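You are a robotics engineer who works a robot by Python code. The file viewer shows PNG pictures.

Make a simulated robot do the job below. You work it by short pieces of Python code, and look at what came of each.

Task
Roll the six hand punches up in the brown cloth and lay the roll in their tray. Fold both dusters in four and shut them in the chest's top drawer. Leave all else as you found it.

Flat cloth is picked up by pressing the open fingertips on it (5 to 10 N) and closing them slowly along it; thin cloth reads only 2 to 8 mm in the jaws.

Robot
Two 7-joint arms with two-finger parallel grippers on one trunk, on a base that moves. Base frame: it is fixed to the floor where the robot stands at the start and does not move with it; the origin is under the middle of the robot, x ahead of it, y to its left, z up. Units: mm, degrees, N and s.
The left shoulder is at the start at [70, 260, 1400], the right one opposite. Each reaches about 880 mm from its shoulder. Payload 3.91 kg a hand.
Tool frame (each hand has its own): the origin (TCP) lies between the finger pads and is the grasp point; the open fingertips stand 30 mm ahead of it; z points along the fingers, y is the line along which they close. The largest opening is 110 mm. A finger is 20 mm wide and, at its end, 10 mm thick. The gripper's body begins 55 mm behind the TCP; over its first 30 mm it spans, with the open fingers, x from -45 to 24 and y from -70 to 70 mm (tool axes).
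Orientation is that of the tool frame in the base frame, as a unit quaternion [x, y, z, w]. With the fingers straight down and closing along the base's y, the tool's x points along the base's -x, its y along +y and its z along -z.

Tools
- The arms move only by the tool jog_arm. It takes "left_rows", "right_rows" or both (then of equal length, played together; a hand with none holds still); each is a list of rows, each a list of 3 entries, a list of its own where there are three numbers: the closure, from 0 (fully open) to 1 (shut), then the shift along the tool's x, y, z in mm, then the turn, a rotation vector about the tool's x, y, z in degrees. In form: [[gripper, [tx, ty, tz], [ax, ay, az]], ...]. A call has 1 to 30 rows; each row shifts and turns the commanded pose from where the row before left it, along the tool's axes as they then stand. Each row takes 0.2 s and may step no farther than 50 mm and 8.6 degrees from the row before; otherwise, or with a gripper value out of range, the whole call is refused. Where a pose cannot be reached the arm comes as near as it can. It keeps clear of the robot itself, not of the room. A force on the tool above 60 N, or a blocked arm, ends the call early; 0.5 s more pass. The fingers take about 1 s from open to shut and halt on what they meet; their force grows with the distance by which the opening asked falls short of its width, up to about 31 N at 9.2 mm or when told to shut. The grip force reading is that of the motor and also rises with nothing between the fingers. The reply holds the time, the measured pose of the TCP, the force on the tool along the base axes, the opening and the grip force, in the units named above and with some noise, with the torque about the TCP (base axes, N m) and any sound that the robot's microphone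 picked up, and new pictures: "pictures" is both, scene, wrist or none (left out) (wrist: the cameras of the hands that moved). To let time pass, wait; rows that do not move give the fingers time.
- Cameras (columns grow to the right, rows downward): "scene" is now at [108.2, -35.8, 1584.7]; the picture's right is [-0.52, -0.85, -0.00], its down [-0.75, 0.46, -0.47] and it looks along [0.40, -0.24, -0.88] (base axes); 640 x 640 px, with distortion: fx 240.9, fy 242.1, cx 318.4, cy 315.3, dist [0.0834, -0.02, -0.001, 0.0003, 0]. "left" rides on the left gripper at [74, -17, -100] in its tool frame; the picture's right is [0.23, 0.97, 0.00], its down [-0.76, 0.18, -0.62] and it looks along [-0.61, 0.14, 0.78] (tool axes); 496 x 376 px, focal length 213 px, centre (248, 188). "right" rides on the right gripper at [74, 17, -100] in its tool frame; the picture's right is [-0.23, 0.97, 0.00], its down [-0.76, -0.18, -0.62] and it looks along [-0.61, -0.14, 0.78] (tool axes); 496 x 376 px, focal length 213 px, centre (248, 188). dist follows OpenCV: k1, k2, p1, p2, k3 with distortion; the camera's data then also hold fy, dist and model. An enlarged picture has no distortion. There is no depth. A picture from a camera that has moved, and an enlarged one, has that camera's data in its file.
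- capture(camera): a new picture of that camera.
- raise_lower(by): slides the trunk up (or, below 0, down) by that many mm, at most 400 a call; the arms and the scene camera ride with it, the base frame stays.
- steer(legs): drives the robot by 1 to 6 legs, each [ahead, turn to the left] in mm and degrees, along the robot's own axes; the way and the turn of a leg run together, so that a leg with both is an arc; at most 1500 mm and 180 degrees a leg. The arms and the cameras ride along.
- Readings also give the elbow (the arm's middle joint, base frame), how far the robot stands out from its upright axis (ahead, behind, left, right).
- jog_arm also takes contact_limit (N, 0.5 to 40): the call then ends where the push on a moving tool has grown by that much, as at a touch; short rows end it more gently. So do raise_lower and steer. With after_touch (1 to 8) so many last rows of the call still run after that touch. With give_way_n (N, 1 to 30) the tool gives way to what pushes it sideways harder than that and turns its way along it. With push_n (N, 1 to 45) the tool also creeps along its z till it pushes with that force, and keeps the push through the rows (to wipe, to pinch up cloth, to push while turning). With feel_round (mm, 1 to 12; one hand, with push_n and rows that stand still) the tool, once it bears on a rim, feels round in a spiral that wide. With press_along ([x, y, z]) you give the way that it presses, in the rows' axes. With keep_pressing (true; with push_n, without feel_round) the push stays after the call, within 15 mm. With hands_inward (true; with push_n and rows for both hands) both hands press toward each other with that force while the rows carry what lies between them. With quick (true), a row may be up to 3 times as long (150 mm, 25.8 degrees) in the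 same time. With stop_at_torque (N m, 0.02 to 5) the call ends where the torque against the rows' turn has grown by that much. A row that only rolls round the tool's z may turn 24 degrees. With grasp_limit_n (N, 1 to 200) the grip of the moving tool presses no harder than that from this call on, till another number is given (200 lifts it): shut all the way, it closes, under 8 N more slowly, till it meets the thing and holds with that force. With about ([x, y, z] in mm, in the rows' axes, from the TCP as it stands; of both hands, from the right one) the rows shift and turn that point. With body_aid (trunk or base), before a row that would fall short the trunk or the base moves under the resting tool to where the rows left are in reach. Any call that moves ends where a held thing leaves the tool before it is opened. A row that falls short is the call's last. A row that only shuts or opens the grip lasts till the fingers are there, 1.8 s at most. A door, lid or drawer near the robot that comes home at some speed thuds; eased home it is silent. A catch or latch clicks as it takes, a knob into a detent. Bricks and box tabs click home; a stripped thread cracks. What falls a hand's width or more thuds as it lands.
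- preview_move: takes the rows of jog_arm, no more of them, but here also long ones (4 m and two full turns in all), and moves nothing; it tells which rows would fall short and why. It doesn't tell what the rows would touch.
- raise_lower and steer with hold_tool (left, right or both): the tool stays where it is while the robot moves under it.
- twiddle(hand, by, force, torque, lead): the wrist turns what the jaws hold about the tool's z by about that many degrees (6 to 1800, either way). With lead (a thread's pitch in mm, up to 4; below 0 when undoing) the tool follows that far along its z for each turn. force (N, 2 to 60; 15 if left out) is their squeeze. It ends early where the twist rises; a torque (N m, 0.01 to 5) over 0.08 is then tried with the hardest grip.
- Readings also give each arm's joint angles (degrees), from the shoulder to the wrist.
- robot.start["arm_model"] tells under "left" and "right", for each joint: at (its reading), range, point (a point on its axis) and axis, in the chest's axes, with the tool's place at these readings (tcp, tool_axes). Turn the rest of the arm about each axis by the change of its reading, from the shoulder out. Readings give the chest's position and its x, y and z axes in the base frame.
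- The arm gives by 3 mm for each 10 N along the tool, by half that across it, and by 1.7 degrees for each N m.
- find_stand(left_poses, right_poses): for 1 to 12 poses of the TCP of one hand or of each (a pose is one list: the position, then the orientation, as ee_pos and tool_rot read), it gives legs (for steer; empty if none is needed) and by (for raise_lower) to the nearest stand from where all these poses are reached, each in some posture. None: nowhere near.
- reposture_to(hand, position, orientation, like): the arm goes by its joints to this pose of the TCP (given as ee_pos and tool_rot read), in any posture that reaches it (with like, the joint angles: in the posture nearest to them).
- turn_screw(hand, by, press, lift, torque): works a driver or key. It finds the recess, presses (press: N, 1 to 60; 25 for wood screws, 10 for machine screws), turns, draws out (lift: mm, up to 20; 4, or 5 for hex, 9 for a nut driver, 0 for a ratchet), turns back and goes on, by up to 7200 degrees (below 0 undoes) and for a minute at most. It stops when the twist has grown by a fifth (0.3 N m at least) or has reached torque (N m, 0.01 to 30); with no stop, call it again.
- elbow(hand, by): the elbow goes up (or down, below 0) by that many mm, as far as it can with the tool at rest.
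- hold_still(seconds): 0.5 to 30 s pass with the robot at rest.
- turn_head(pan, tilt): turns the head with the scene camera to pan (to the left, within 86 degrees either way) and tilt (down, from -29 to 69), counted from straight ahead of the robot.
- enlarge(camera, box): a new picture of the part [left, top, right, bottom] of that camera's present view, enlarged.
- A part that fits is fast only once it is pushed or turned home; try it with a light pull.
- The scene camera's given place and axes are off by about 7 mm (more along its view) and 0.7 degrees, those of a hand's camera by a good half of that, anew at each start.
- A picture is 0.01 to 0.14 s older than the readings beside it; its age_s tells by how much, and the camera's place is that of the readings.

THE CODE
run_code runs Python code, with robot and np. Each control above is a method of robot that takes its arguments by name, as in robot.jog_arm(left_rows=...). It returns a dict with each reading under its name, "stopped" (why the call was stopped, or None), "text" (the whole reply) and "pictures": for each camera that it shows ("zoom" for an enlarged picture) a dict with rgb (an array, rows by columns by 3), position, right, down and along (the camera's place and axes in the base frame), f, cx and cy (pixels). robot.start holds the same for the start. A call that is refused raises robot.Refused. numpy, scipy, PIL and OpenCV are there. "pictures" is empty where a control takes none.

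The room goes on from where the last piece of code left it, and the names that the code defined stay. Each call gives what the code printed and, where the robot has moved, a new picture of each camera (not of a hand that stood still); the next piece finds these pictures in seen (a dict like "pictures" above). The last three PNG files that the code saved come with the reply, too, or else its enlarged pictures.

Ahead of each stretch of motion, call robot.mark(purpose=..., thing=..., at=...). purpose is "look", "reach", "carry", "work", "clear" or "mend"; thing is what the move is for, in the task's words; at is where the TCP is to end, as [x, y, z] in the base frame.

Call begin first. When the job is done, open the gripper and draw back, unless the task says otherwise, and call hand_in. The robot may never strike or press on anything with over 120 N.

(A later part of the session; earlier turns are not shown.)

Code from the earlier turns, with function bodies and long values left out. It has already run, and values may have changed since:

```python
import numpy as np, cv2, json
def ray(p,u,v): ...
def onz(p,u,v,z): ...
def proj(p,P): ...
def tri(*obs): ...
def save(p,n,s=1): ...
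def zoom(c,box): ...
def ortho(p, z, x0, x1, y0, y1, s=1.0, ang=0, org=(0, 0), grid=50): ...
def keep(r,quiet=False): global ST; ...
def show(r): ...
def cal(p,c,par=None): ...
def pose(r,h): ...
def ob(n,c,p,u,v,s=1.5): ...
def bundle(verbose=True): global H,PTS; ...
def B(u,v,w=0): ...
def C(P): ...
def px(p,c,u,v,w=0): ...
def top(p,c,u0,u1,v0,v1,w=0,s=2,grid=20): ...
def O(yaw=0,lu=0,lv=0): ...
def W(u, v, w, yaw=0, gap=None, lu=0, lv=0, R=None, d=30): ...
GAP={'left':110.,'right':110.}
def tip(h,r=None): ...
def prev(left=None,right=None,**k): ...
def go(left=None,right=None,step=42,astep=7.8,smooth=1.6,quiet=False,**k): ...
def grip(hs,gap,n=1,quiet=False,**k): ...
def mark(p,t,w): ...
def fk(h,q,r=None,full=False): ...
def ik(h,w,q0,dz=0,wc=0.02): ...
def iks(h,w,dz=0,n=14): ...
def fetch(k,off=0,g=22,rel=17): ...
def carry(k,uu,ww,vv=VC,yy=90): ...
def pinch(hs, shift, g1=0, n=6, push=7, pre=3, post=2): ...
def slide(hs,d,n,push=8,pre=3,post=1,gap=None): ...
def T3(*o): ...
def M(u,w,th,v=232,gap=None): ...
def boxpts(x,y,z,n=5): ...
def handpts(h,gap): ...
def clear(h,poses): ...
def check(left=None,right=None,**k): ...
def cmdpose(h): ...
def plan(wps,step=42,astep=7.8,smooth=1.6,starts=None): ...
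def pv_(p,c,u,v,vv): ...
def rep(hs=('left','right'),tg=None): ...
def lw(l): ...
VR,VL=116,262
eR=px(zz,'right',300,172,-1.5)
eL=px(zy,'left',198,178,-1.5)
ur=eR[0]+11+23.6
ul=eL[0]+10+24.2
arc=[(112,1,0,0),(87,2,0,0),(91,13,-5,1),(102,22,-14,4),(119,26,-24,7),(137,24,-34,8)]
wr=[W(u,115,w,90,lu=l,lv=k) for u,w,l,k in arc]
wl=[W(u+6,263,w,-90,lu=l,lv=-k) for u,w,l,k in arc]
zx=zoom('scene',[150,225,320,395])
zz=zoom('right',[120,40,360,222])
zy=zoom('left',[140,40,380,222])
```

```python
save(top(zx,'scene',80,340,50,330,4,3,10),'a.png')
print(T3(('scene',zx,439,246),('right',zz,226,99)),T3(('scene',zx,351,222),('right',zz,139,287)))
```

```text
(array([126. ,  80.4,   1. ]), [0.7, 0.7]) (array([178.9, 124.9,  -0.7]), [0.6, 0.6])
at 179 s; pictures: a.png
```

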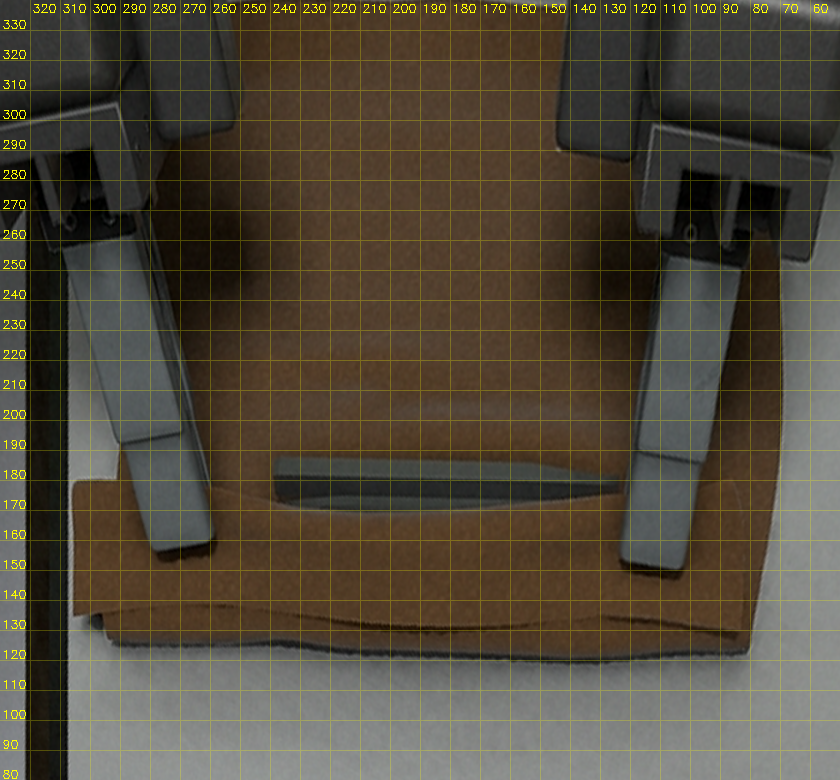

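```python
mark('clear','brown cloth',W(290,114,30,90))
grip(['left','right'],16,1,quiet=True)
wr=[W(162,113,44,90,18,lu=-30,lv=8),W(215,112,52,90,36,lu=-12,lv=6),W(285,112,30,90,50,lu=0,lv=4)]
wl=[W(168,265,44,-90,18,lu=-30,lv=-8),W(220,262,52,-90,36,lu=-12,lv=-6),W(290,256,30,-90,50,lu=0,lv=-4)]
check(wl,wr,step=[15,35,35])
go(wl,wr,step=[15,35,35])
zx=zoom('scene',[130,205,320,395]);zz=zoom('right',[60,0,496,288]);zy=zoom('left',[0,0,440,288])
```

```text
left near: {('fin', 'top'): (17, 1)}
  right near: {('fin', 'top'): (17, 1)}
8 rows: every row is in reach
t 181.9 stopped: None []
  left tip [289.8 256.4  29.6]  err [-0.2  0.3 -0.4] F [-0.1  0.2  0.3] gap 50.3 gf 0.1 elb [ 68. 382. 381.] q [  98.   -7. -130.   45.  -60.   35.   59.]
  right tip [285.2 112.3  30.2]  err [0.2 0.5 0.2] F [-0.3 -0.2  0. ] gap 50.3 gf 0.1 elb [ 77. -27. 385.] q [  98.   -2. -124.   50.  -63.   29.   58.]
at 182 s; pictures: scene, right, left, 284_zoom.png, 285_zoom.png, 286_zoom.png
```

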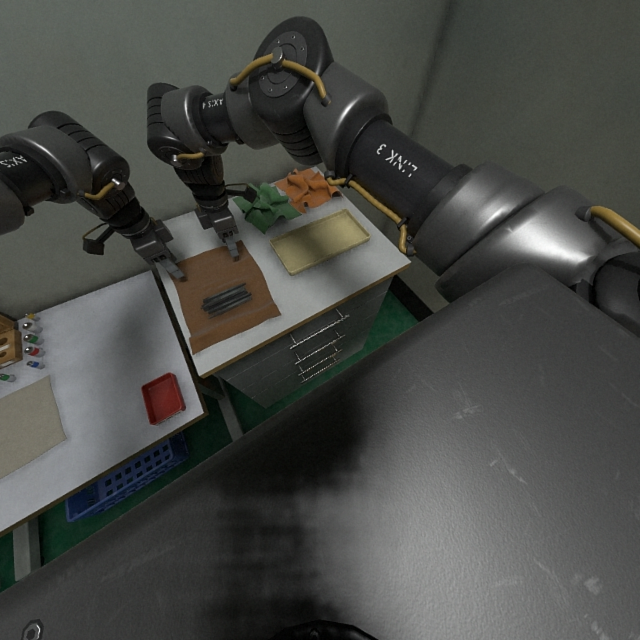

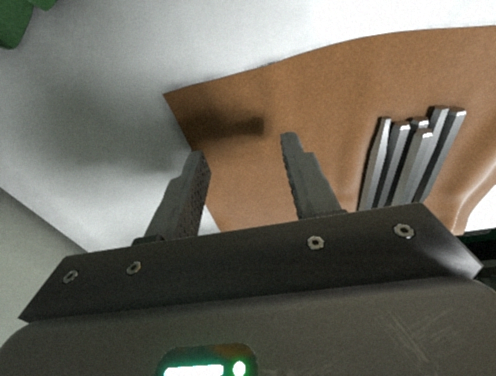

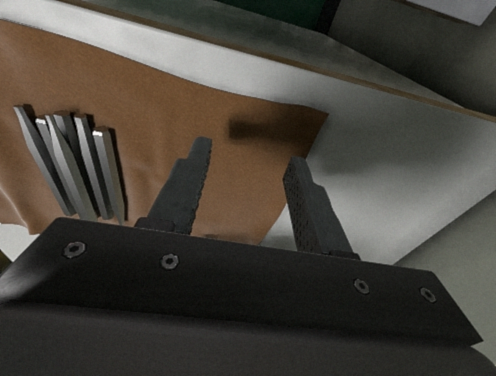

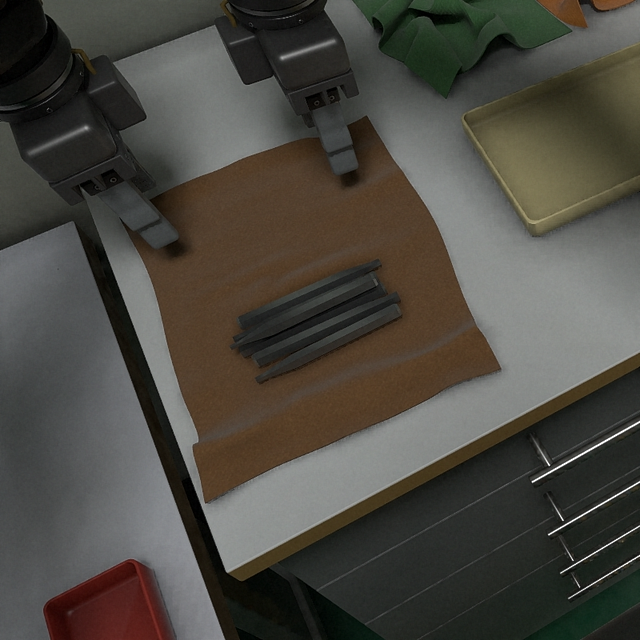

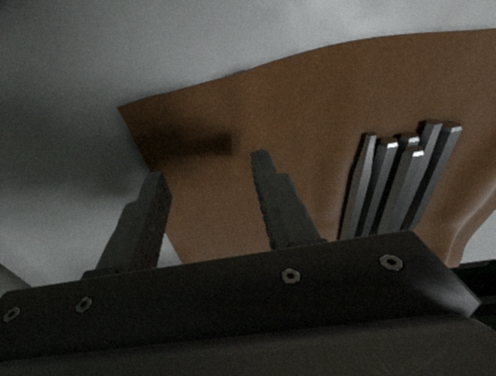

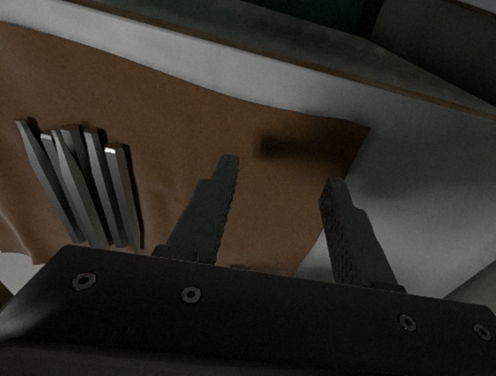

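```python
save(top(zx,'scene',20,350,50,330,-1,3,10),'a.png')
```

```text
at 182 s; pictures: a.png
```

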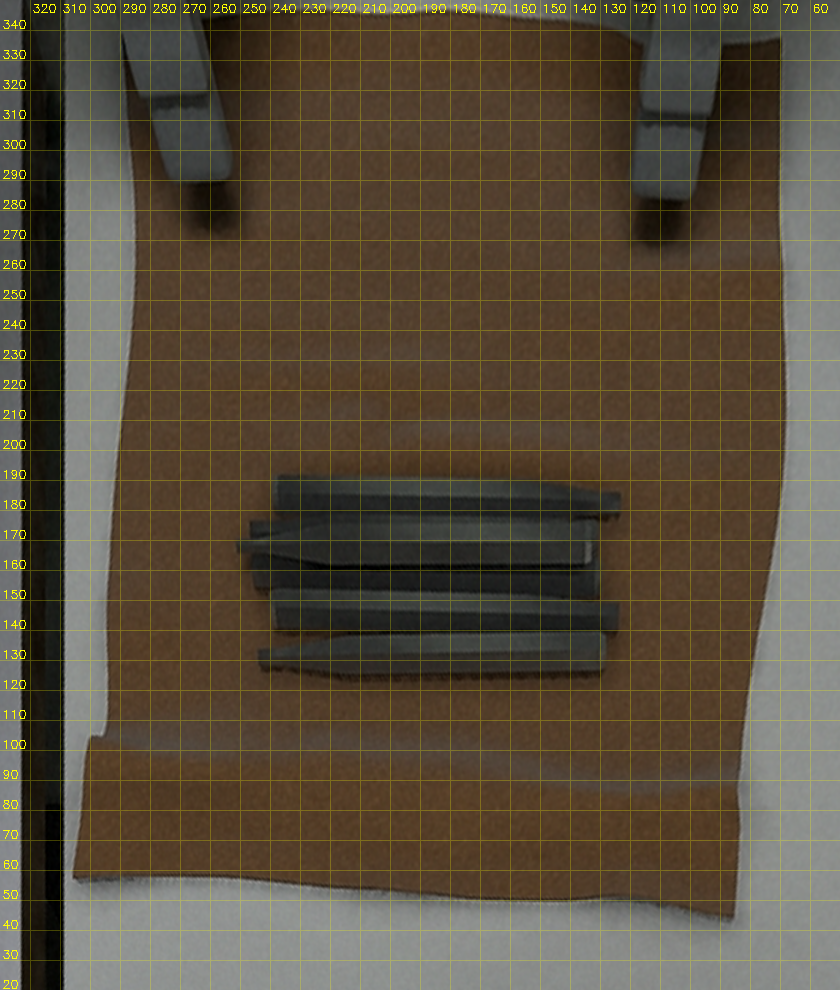

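```python
mark('mend','brown cloth',W(24,118,-3,90))
wl=[W(200,266,45,-90,10,lv=-3),W(100,268,35,-90,0),W(91,264,22,-90,0),W(91,264,0,-90,0)]
wr=[W(200,114,45,90,10,lv=3),W(92,116,35,90,0),W(81,118,22,90,0),W(81,118,0,90,0)]
go(wl,wr,step=[42,42,20,10],smooth=1.3)
slide(['left','right'],dict(left=(-67,-1,0),right=(-59,-1,0)),9,push=9,pre=4)
zx=zoom('scene',[150,240,320,410]);zz=zoom('right',[120,40,360,222]);zy=zoom('left',[140,40,380,222])
save(top(zx,'scene',-50,300,50,330,-1,2.5,10),'a.png');save(np.vstack([top(zz,'right',-50,100,50,200,-2,4,10),top(zy,'left',-50,100,180,330,-2,4,10)]),'b.png')
```

```text
t 184.4 stopped: None []
  left tip [ 91.5 264.3  -0. ]  err [ 0.6  0.2 -0. ] F [-0.   0.1  0.3] gap 0.0 gf 24.2 elb [ 72. 477. 393.] q [  98.    8. -115.  104.  -65.    3.   95.]
  right tip [ 81.  117.8  -0.3]  err [ 0.1 -0.3 -0.3] F [-0.2 -0.   0.4] gap 0.0 gf 24.0 elb [ 78. -98. 391.] q [  98.    9. -114.  108.  -66.    1.   98.]
t 187.5 stopped: None []
  left tip [ 26.2 262.2  -3.4]  F [2.7 0.2 8.5] gap 0.0 gf 24.1 elb [ 73. 472. 385.] q [  97.    7. -113.  118.  -67.   -4.  108.]
  right tip [ 23.1 116.6  -3.5]  F [2.9 0.6 9. ] gap 0.0 gf 24.8 elb [ 79. -92. 384.] q [  97.    8. -113.  120.  -68.   -5.  110.]
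at 187 s; pictures: scene, right, left, a.png, b.png
```

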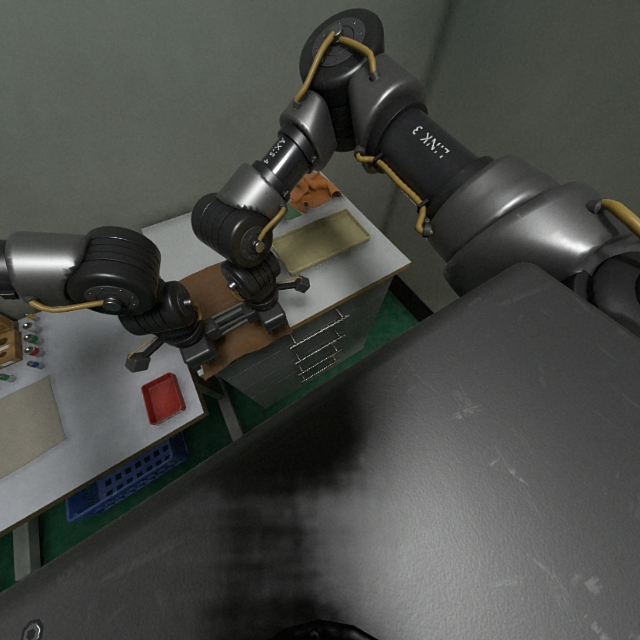

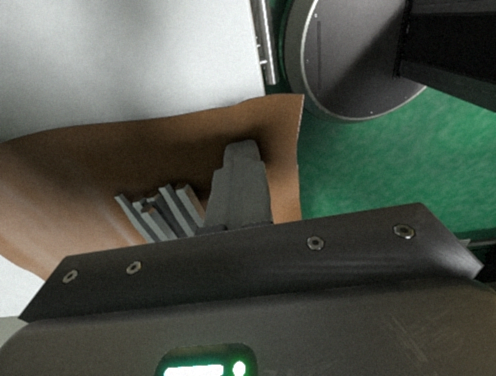

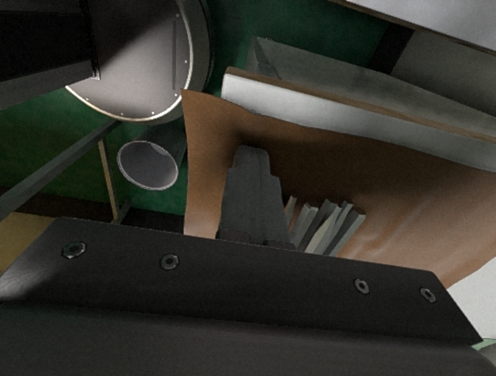

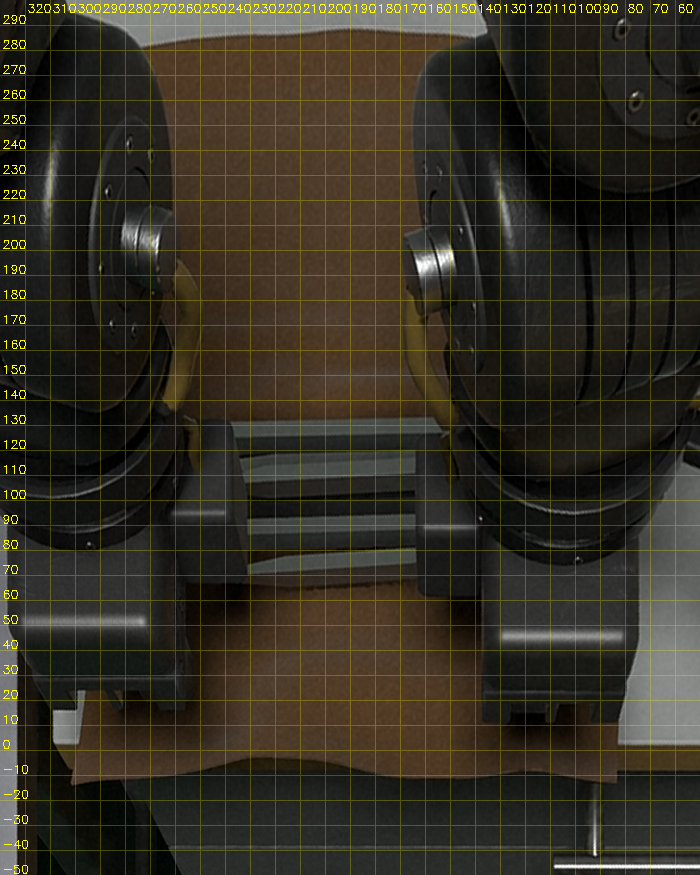

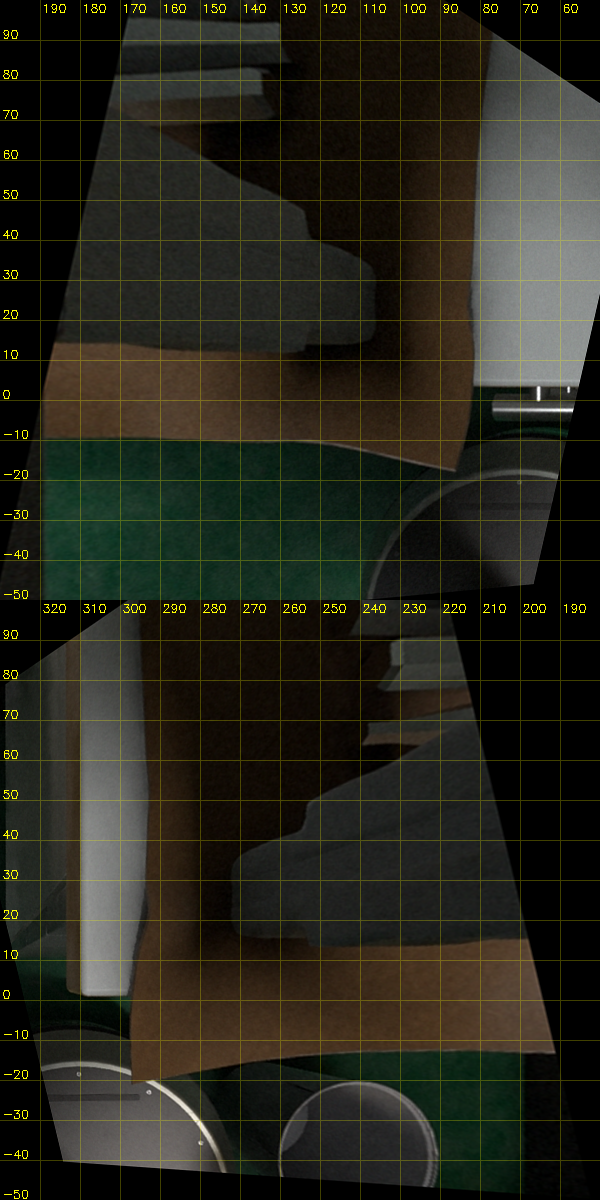

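```python
slide(['left','right'],(-7,0,0),2,push=9,pre=0,post=0)
wl=[W(22,268,20,-92,lv=-3),W(25,315,28,-120,20,lv=-35),W(-5,325,8,-165,36,lv=-78),M(-11,0,0,315,36)]
wr=[W(20,117,22,90),W(55,150,48,90,70),W(84,187,36,90,96),W(84,187,0,90,96)]
check(wl,wr)
mark('reach','brown cloth',M(-11,-1,0))
go(wl,wr)
zy=zoom('left',[100,20,400,247]);zx=zoom('scene',[150,240,320,410]);zz=zoom('right',[60,0,440,288])
```

```text
t 188.4 stopped: None []
  left tip [ 19.1 262.4  -3.4]  F [ 3.  -0.3  8.5] gap 0.0 gf 24.2 elb [ 73. 470. 385.] q [  97.    7. -113.  119.  -68.   -4.  110.]
  right tip [ 16.5 116.7  -3.5]  F [3.2 0.3 8.7] gap 0.0 gf 23.8 elb [ 79. -90. 383.] q [  97.    8. -112.  121.  -68.   -5.  111.]
  left near: {('fin', 'top'): (7, 1)}
  right near: {('fin', 'top'): (3, 19)}
19 rows: every row is in reach
t 193.1 stopped: None []
  left tip [-12.3 315.9  -0.9]  err [-1.2  0.9 -0.9] F [-0.1  0.2  0.5] gap 35.1 gf 0.0 elb [-131.  748.  192.] q [  50.   56. -107.  106.   12.   40.  -46.]
  right tip [ 82.6 186.8  -1.2]  err [-1.2 -0.2 -1.2] F [-0.2 -0.   0.5] gap 95.5 gf 0.0 elb [ 77. -31. 385.] q [  97.   -1. -112.   98.  -67.    4.   99.]
at 193 s; pictures: scene, right, left, 297_zoom.png, 298_zoom.png, 299_zoom.png
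```

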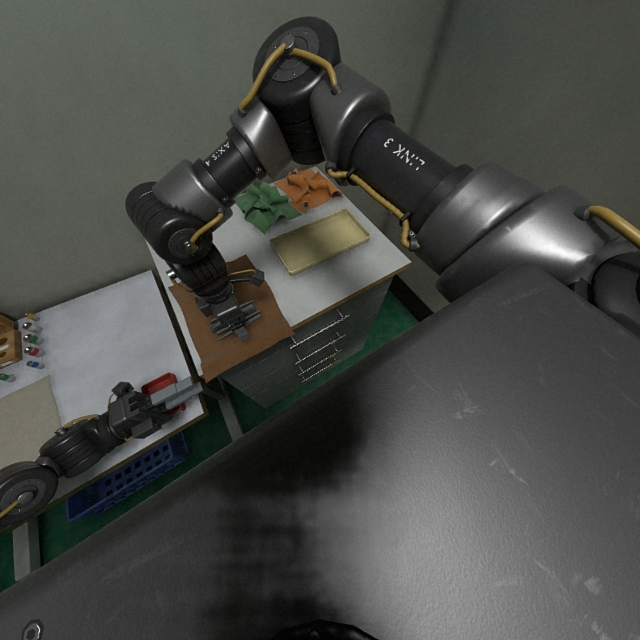

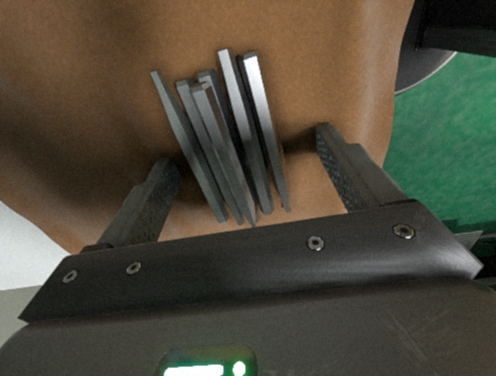

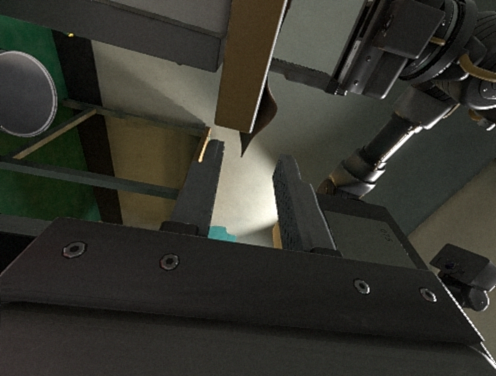

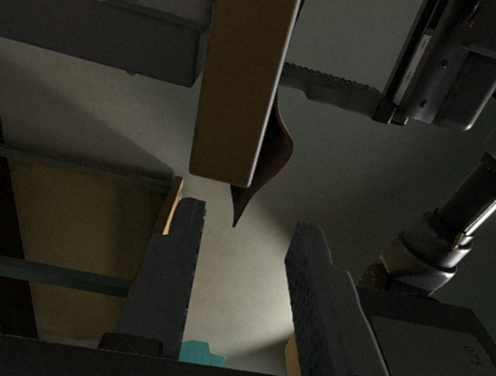

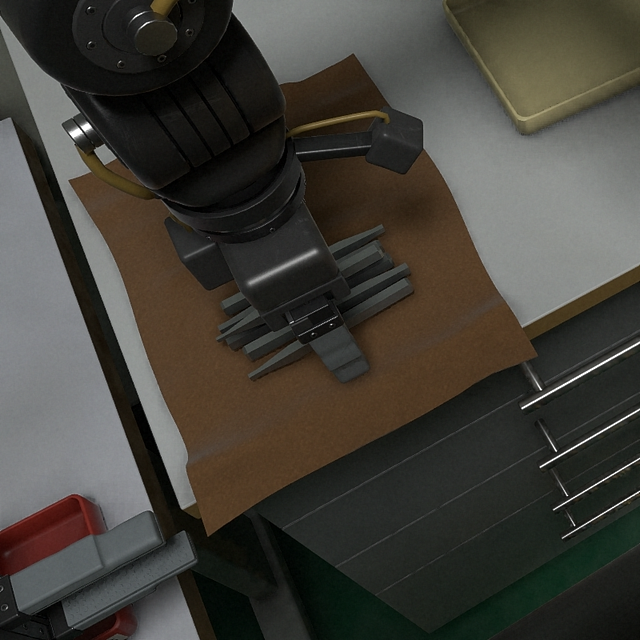

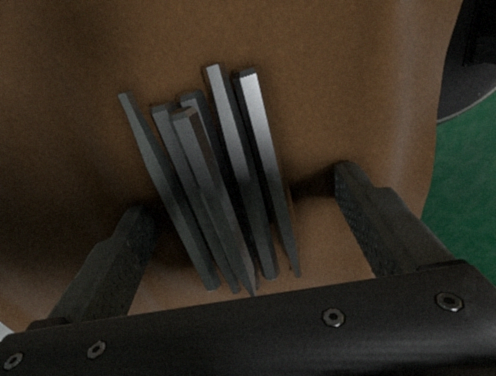

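```python
go(left=[M(-11,-3,0,232,36)],right=[W(83,187,0.3,90,84)],step=25,quiet=True)
mark('work','hand punches',W(82,187,0,90))
gs=[76,70,65,60,56,52,48,44,40,40]
rowsR=[[1-g/110,[0,0,0],[0,0,0]] for g in gs];rowsL=[[min(1,1-(36-9*(i+1))/110),[0,0.15,0],[0,0,0]] for i in range(len(gs))]
r=keep(robot.jog_arm(left_rows=rowsL,right_rows=rowsR),True);GAP['left']=0;GAP['right']=ST['right_finger_gap'];rep()
zx=zoom('scene',[150,240,320,410]);zz=zoom('right',[130,20,380,230])
```

```text
t 199.4 stopped: None []
  left tip [-10.8 232.5  -1.6]  F [-0.   0.1  0.3] gap 2.0 gf 18.6 elb [-96. 703. 159.] q [  50.   46. -106.  108.   12.   29.  -47.]
  right tip [ 83.3 187.4  -0.5]  F [-0.1 -0.3 -3.6] gap 43.3 gf 9.3 elb [ 77. -29. 386.] q [  97.   -1. -112.   98.  -67.    4.  100.]
at 199 s; pictures: scene, right, left, 303_zoom.png, 304_zoom.png
```

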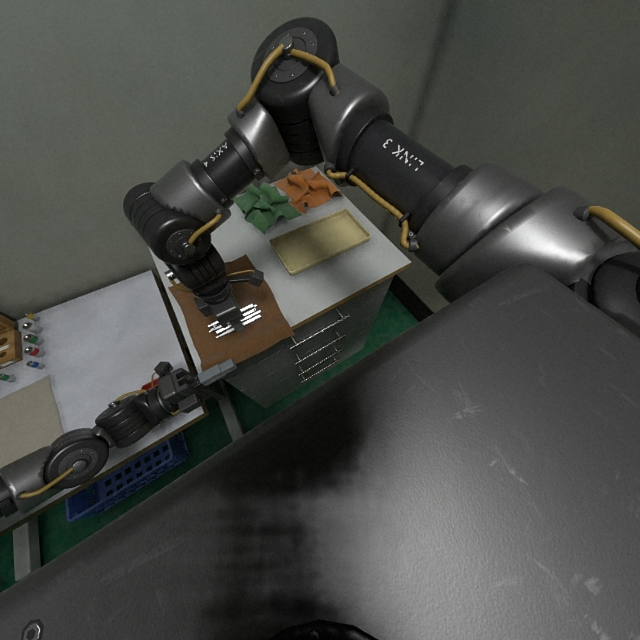

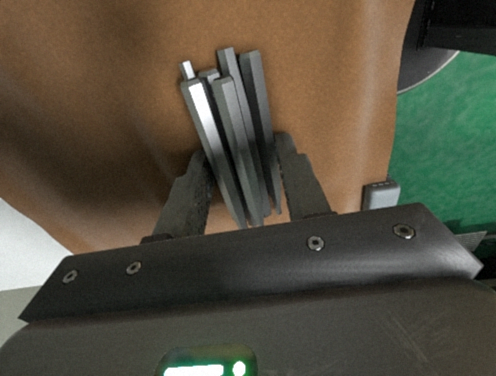

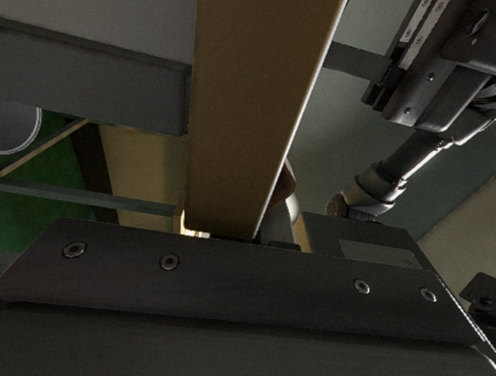

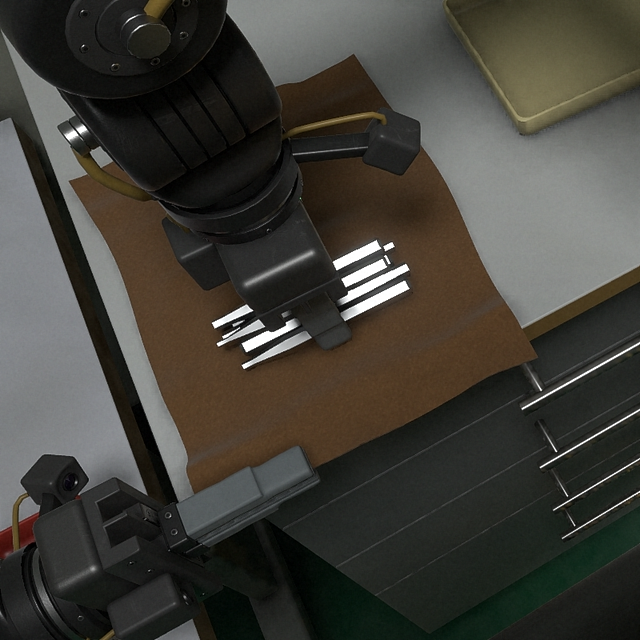

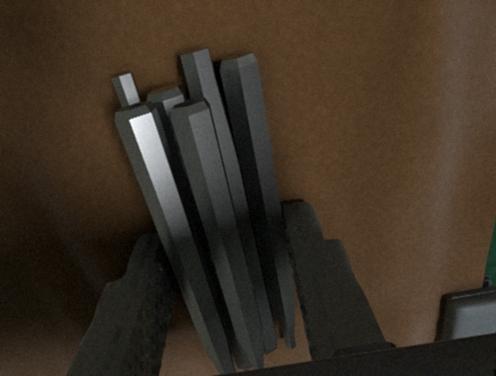

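```python
r=keep(robot.jog_arm(right_rows=[[1-g/110,[0,0,0],[0,0,0]] for g in (45,49,54,60)]),True);GAP['right']=60
mark('work','brown cloth',M(113,28,183))
arcm=[(-10,8,10),(-5,20,30),(10,42,60),(35,58,90),(63,61,120),(88,50,150),(104,37,172),(113,28,183)]
wl=[M(*a) for a in arcm]
wr=[W(84,187,40,90,60),W(130,170,65,90),W(190,140,55,90,52),W(225,122,40,90,50),W(236,117,32,90,50),W(238,116,28,90,50),W(239,116,26,90,50),W(240,116,24,90,50)]
check(wl,wr,astep=8.3)
go(wl,wr,astep=8.3)
zy=zoom('left',[100,20,400,247]);zx=zoom('scene',[150,240,320,410]);zz=zoom('right',[196,0,496,227])
```

```text
left near: {('fin', 'top'): (4, 1), ('body', 'top'): (8, 24), ('body', 'body'): (17, 24)}
  right near: {('fin', 'top'): (13, 1)}
24 rows: every row is in reach
t 206.2 stopped: None []
  left tip [113.6 231.9  27.7]  err [ 0.7 -0.1 -0.2] F [0.1 0.  0.5] gap 2.0 gf 18.4 elb [-77. 669. 140.] q [ 46.  39. -78.  91. -13.  39. 139.]
  right tip [239.8 116.4  24.2]  err [-0.3  0.4  0.2] F [ 0.  -0.1  0.4] gap 52.3 gf 0.0 elb [ 77. -45. 396.] q [  99.    1. -120.   66.  -66.   20.   68.]
at 206 s; pictures: scene, right, left, 309_zoom.png, 310_zoom.png, 311_zoom.png
```

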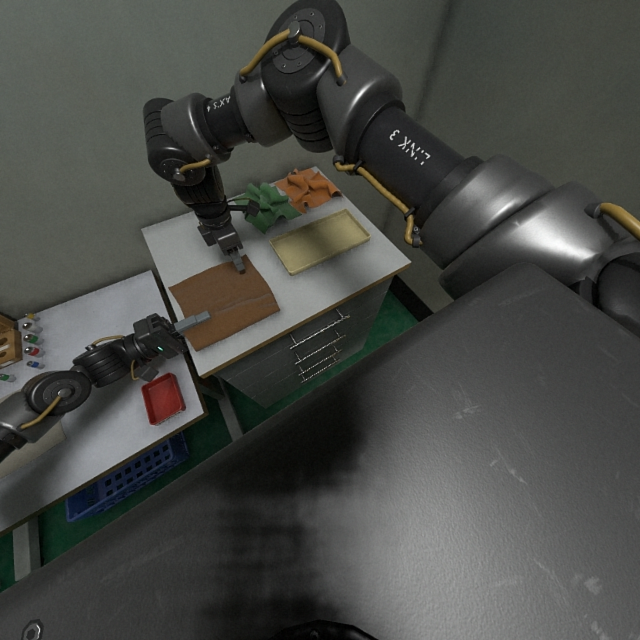

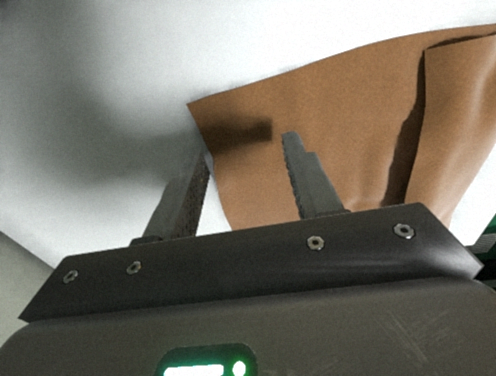

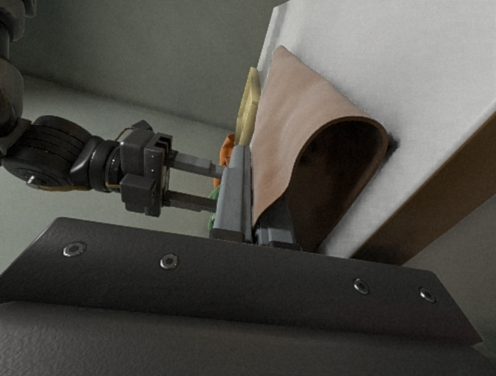

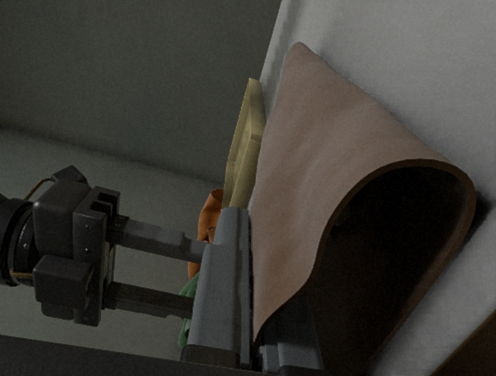

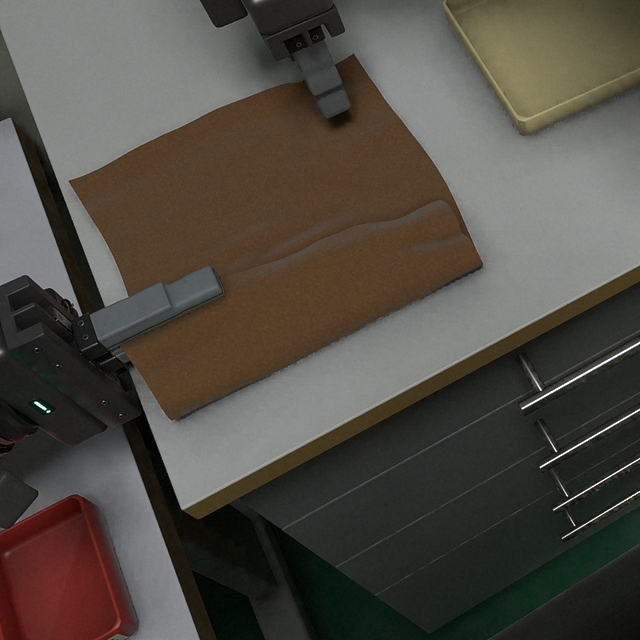

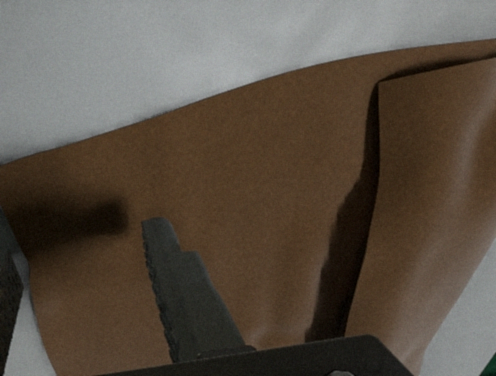

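```python
print(px(zx,'scene',320,352,3),px(zx,'scene',345,228,15),px(zx,'scene',70,180,-1),px(zx,'scene',353,54,-1))
go(left=[M(118,26,185)],step=6,smooth=1,quiet=True)
grip('left',13,1,quiet=True)
VR,VL=116,262
wl=[M(118,26,185,322,13),W(155,335,55,-25,30,lv=-62),W(228,290,45,-78,50,lv=-18),W(244,VL,10,-90,50)]
wr=[W(240,VR,10,90,50)]
check(wl,wr,step=[30,42,42,42])
mark('reach','brown cloth',wl[-1])
go(wl,wr,step=[30,42,42,42])
zx=zoom('scene',[140,230,320,410]);zz=zoom('right',[60,0,496,330]);zy=zoom('left',[0,0,440,333])
```

```text
[ 52.8 199.8   3. ] [122.  149.7  15. ] [274.5 300.7  -1. ] [277.4  81.8  -1. ]
  left near: {('fin', 'top'): (3, 1), ('body', 'top'): (18, 1), ('body', 'body'): (27, 1)}
  right near: {('fin', 'top'): (13, 22)}
22 rows: every row is in reach
t 212.6 stopped: None []
  left tip [243.7 262.3   9.5]  err [-0.4  0.3 -0.5] F [0.1 0.2 0. ] gap 49.9 gf 0.0 elb [ 71. 413. 392.] q [  99.   -2. -125.   63.  -61.   23.   68.]
  right tip [239.8 116.7  10. ]  err [-0.2  0.8 -0. ] F [0.  0.  0.2] gap 52.3 gf 0.1 elb [ 78. -44. 386.] q [  98.    1. -121.   65.  -65.   19.   68.]
at 213 s; pictures: scene, right, left, 317_zoom.png, 318_zoom.png, 319_zoom.png
```

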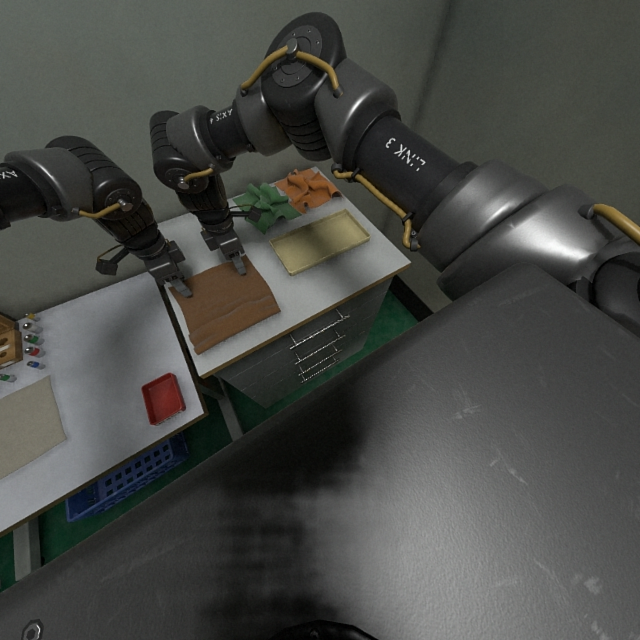

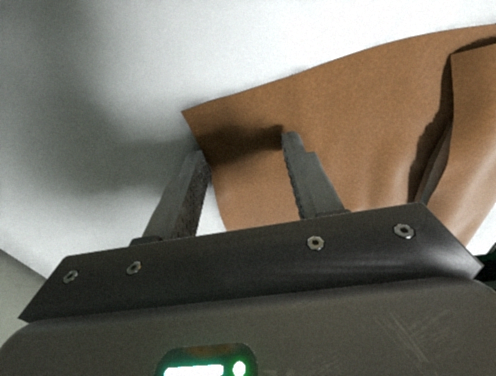

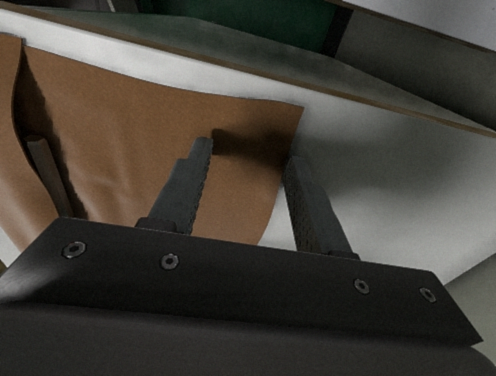

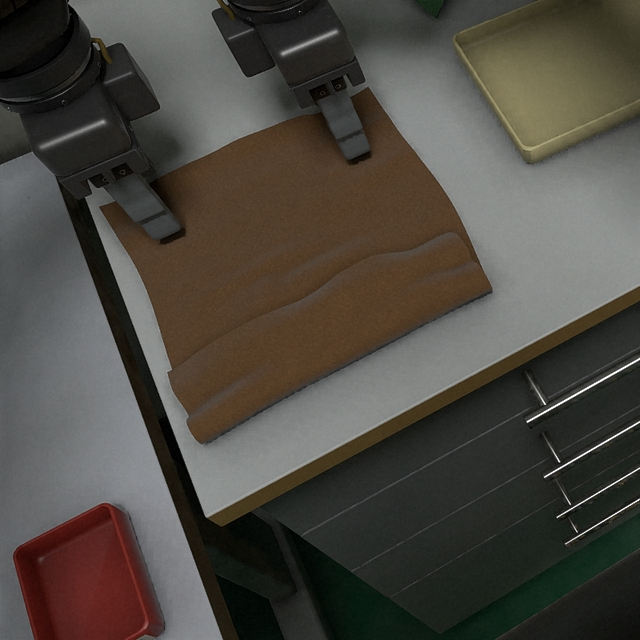

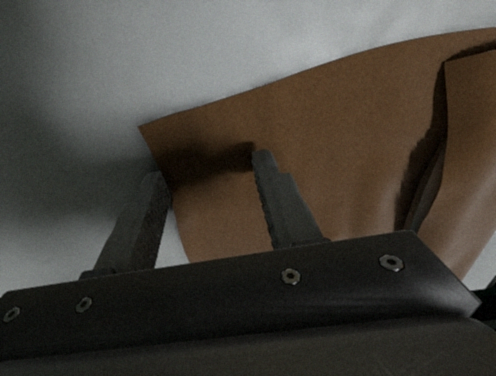

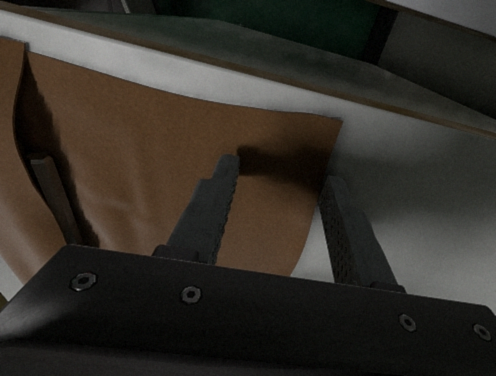

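```python
eR=px(zz,'right',160,170,-1.5);eL=px(zy,'left',329,172,-1.5);print(eR,eL)
ur=eR[0]-11-26;ul=eL[0]-11-25
mark('work','brown cloth',W(ur-22,VR,-3,90))
go(left=[W(ul,VL,-1,-90)],right=[W(ur,VR+2,-1,90)],step=8,smooth=1,quiet=True)
pinch(['left','right'],dict(left=(-21,0,0),right=(-21,0,0)),n=10,push=10,pre=4,post=3)
zz=zoom('right',[120,40,360,222]);zy=zoom('left',[140,40,380,222])
if min(ST['left_finger_gap'],ST['right_finger_gap'])>1.8:
    tr,tl=tip('right'),tip('left')
    arc2=[(tr[0]-3,12,0),(198,42,0),(160,84,4),(108,98,8),(62,80,12),(32,46,14),(14,14,12)]
    wl=[W(u+((tl[0]-tr[0]) if i<2 else 0),tl[1]-1,w,-90,lu=l,lv=-3*(i>1)) for i,(u,w,l) in enumerate(arc2)]
    wr=[W(u,tr[1]+1,w,90,lu=l,lv=3*(i>1)) for i,(u,w,l) in enumerate(arc2)]
    mark('work','brown cloth',wr[-1])
    go(wl,wr,step=24)
    zx=zoom('scene',[160,250,320,410]);zz=zoom('right',[40,0,400,272]);zy=zoom('left',[100,0,460,272])
```

```text
[272.2 111.8  -1.5] [273.6 268.3  -1.5]
t 217.7 stopped: None []
  left tip [218.2 260.9  -3.1]  F [2.8 0.  9.8] gap 7.8 gf 8.9 elb [ 73. 428. 387.] q [  98.   -0. -123.   71.  -61.   17.   73.]
  right tip [215.1 118.4  -3.2]  F [ 2.7  0.2 10.3] gap 7.8 gf 6.5 elb [ 79. -62. 379.] q [  96.    4. -118.   73.  -64.   14.   72.]
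t 221.1 stopped: None []
  left tip [ 13.5 261.6  13.5]  err [-0.2  1.8 -0.4] F [ 0.1 -0.3  0.2] gap 7.4 gf 8.4 elb [ 70. 450. 412.] q [ 101.    4. -116.  131.  -67.  -18.  123.]
  right tip [ 14.1 119.   14.8]  err [ 0.3 -0.   0.9] F [-0.2 -0.5  0.1] gap 7.8 gf 6.5 elb [ 76. -65. 411.] q [ 101.    4. -115.  132.  -69.  -18.  125.]
at 221 s; pictures: scene, right, left, 326_zoom.png, 327_zoom.png, 328_zoom.png
```

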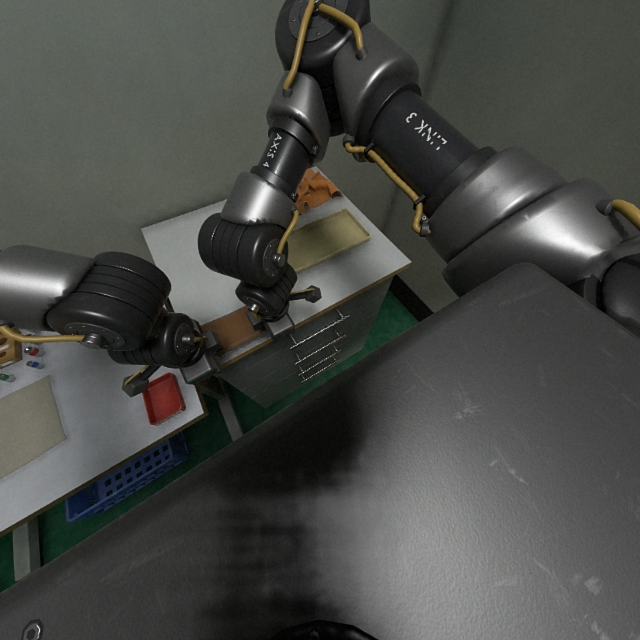

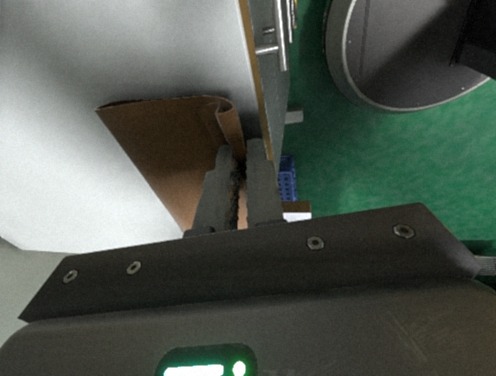

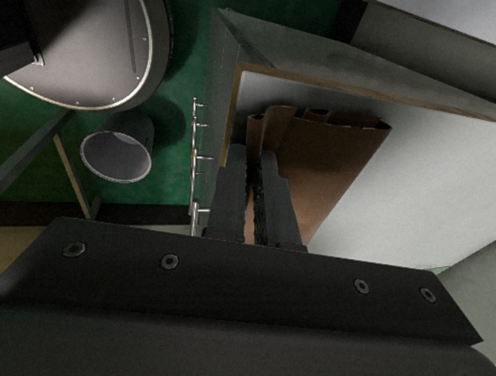

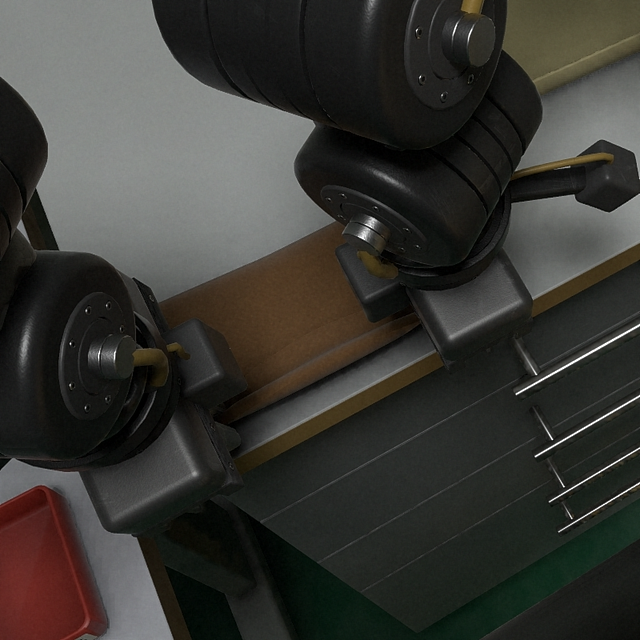

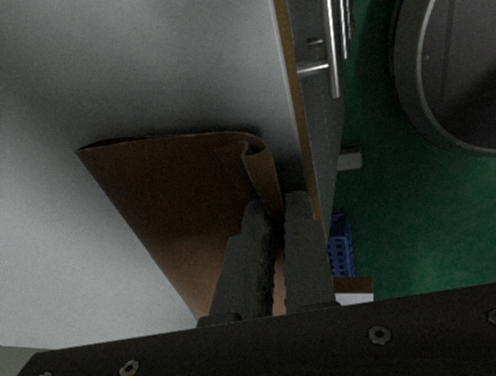

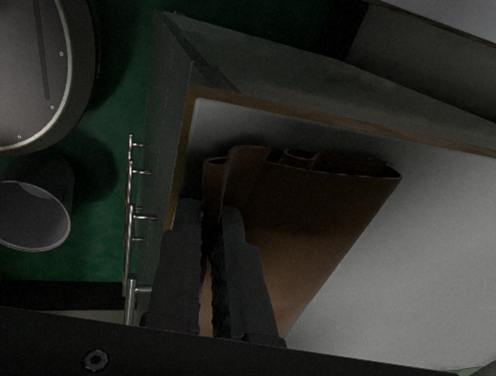

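```python
vl,vr=260,120
mark('work','brown cloth',W(4,vr,1,90))
go([W(7,vl,8,-90,lu=8,lv=-3),W(5,vl,0.5,-90,lu=2,lv=-2)],[W(7,vr,8,90,lu=8,lv=3),W(5,vr,0.5,90,lu=2,lv=2)],step=6,smooth=1)
wl=[W(-6,vl,-1,-90,30,lv=-2),W(-24,vl,-2,-90,30,lv=-2),W(-42,vl,-6,-90,30,lv=-2),W(-42,vl+8,35,-90,40,lv=-4),W(30,284,55,-90,80,lv=-4),W(76,286,40,-90,96,lv=-2)]
wr=[W(-6,vr,-1,90,30,lv=2),W(-24,vr,-2,90,30,lv=2),W(-42,vr,-6,90,30,lv=2),W(-42,vr-8,35,90,40,lv=4),W(30,100,55,90,80,lv=4),W(76,98,40,90,96,lv=2)]
st=[7,10,14,30,42,42]
check(wl,wr,step=st)
go(wl,wr,step=st)
zx=zoom('scene',[160,250,320,410]);zz=zoom('right',[80,20,400,262]);zy=zoom('left',[100,20,420,262])
```

```text
t 222.4 stopped: None []
  left tip [  4.4 259.3   1.1]  err [-0.6 -0.7  0.6] F [0.3 0.7 0.1] gap 7.4 gf 8.1 elb [ 72. 466. 396.] q [  99.    6. -114.  124.  -65.   -8.  114.]
  right tip [  4.3 120.2   0.5]  err [-0.6  0.   0. ] F [ 0.6 -0.3  0.3] gap 7.8 gf 6.3 elb [ 78. -89. 392.] q [  98.    8. -114.  126.  -65.   -9.  115.]
  left near: {('fin', 'top'): (1, 4)}
  right near: {('fin', 'top'): (1, 4)}
11 rows: every row is in reach
t 225.0 stopped: None []
  left tip [ 76.3 286.6  39.6]  err [ 0.5  0.8 -0.4] F [0.  0.4 0.2] gap 95.5 gf 0.0 elb [ 62. 515. 425.] q [ 103.   14. -113.  113.  -65.    4.   98.]
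  right tip [76.5 97.3 39.7]  err [ 0.5 -0.6 -0.3] F [-0.  -0.5  0.3] gap 96.3 gf 0.0 elb [  68. -130.  427.] q [ 104.   14. -113.  114.  -65.    4.   99.]
at 225 s; pictures: scene, right, left, 333_zoom.png, 334_zoom.png, 335_zoom.png
```

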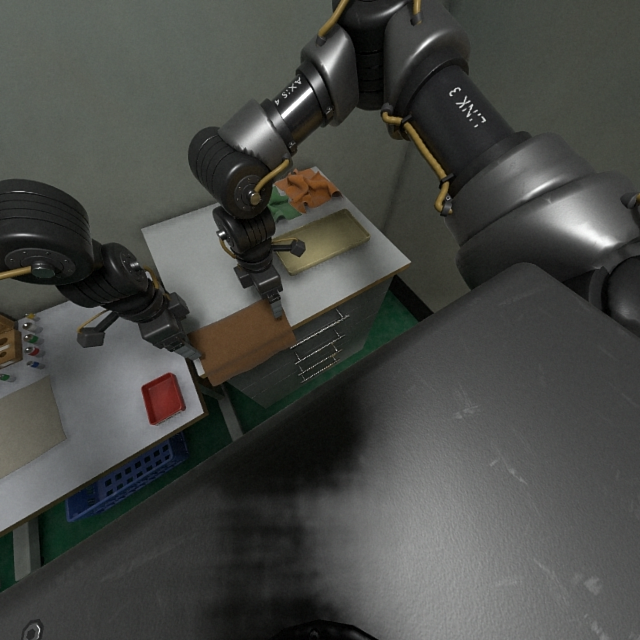

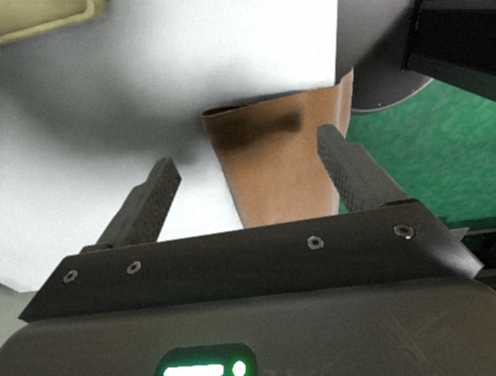

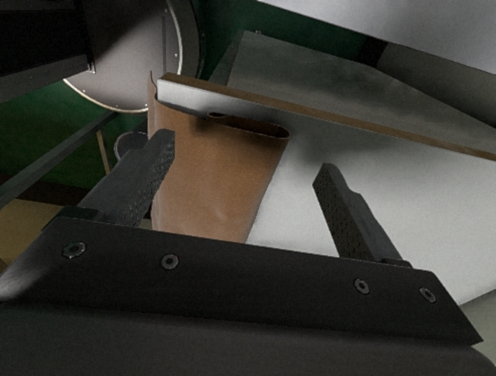

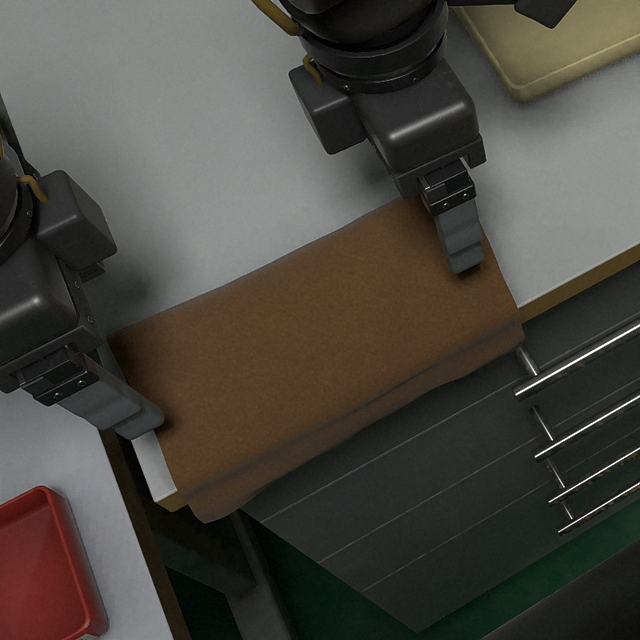

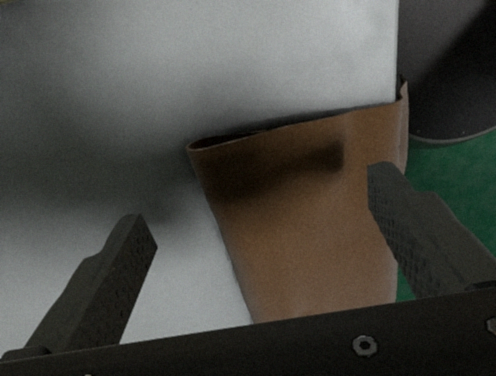

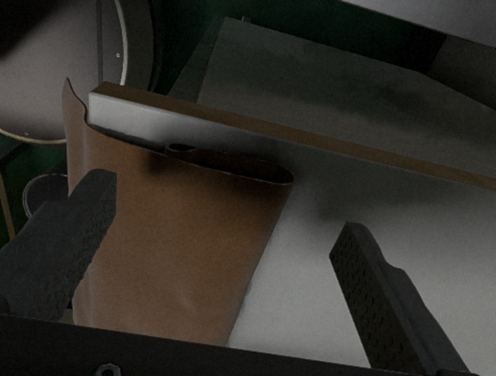

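```python
print('L rear loop',px(zy,'left',167,148,2),'L front',px(zy,'left',293,181,3),'R front',px(zz,'right',187,147,3),'R',px(zz,'right',265,130,0))
save(np.vstack([top(zx,'scene',-20,130,50,330,4,3,10),np.hstack([top(zy,'left',-20,130,190,330,3,3,10),top(zz,'right',-20,130,50,190,3,3,10)])]),'a.png')
def both(u,v,w,gap=None,lu=0,half=87,lv=3,sk=0): return W(u+sk,v+half,w,-90,gap,lu=lu,lv=-lv),W(u-sk,v-half,w,90,gap,lu=lu,lv=lv)
seq=[both(78,190,-3,lv=0),both(90,185,100),both(255,-127,95),both(215,-127,60),both(185,-127,5)]
rows,_=plan(dict(left=[s[0] for s in seq],right=[s[1] for s in seq]),step=45)
print(len(rows['left_rows']),robot.preview_move(**rows)['text'])
for s in seq[2:]:
    for h,w in zip(('left','right'),s):
        q,e,m=ik(h,w,ST[h+'_joint angles']);print(h,C(w[0]),q.round(),round(e,1),round(m))
```

```text
L rear loop [ 41.  293.9   2. ] L front [107.1 292.2   3. ] R front [106.9  77.1   3. ] R [67.4 78.8  0. ]
16 left hand would fall short: row 10, 11, 12, 13 (row 10: joint 2 at its end (1 is at the shoulder); short by 29.0 mm and 0.0 degrees; no clear posture reaches the last pose from here; it does with the tool turned by [-30.0, 5.0, 0.0] degrees about the base axes; with body_aid the robot looks for a place from which the rows are in reach)
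left [255.  -38.4 125. ] [ 100.  -23. -113.   46.  -52.   22.   80.] 75.9 0
right [ 255.  -215.6  125. ] [ 109.   34. -129.   66.  -69.   28.   32.] 0.0 15
left [215.  -38.4  90. ] [  94.  -23. -103.   47.  -61.   11.   75.] 64.5 0
right [ 215.  -215.6   90. ] [ 107.   42. -124.   80.  -68.   19.   38.] 0.0 16
left [185.  -38.4  35. ] [ 84. -23. -95.  47. -66.  -3.  69.] 58.2 0
right [ 185.  -215.6   35. ] [  99.   47. -119.   86.  -66.   10.   40.] 0.0 18
at 227 s; pictures: scene, a.png
```

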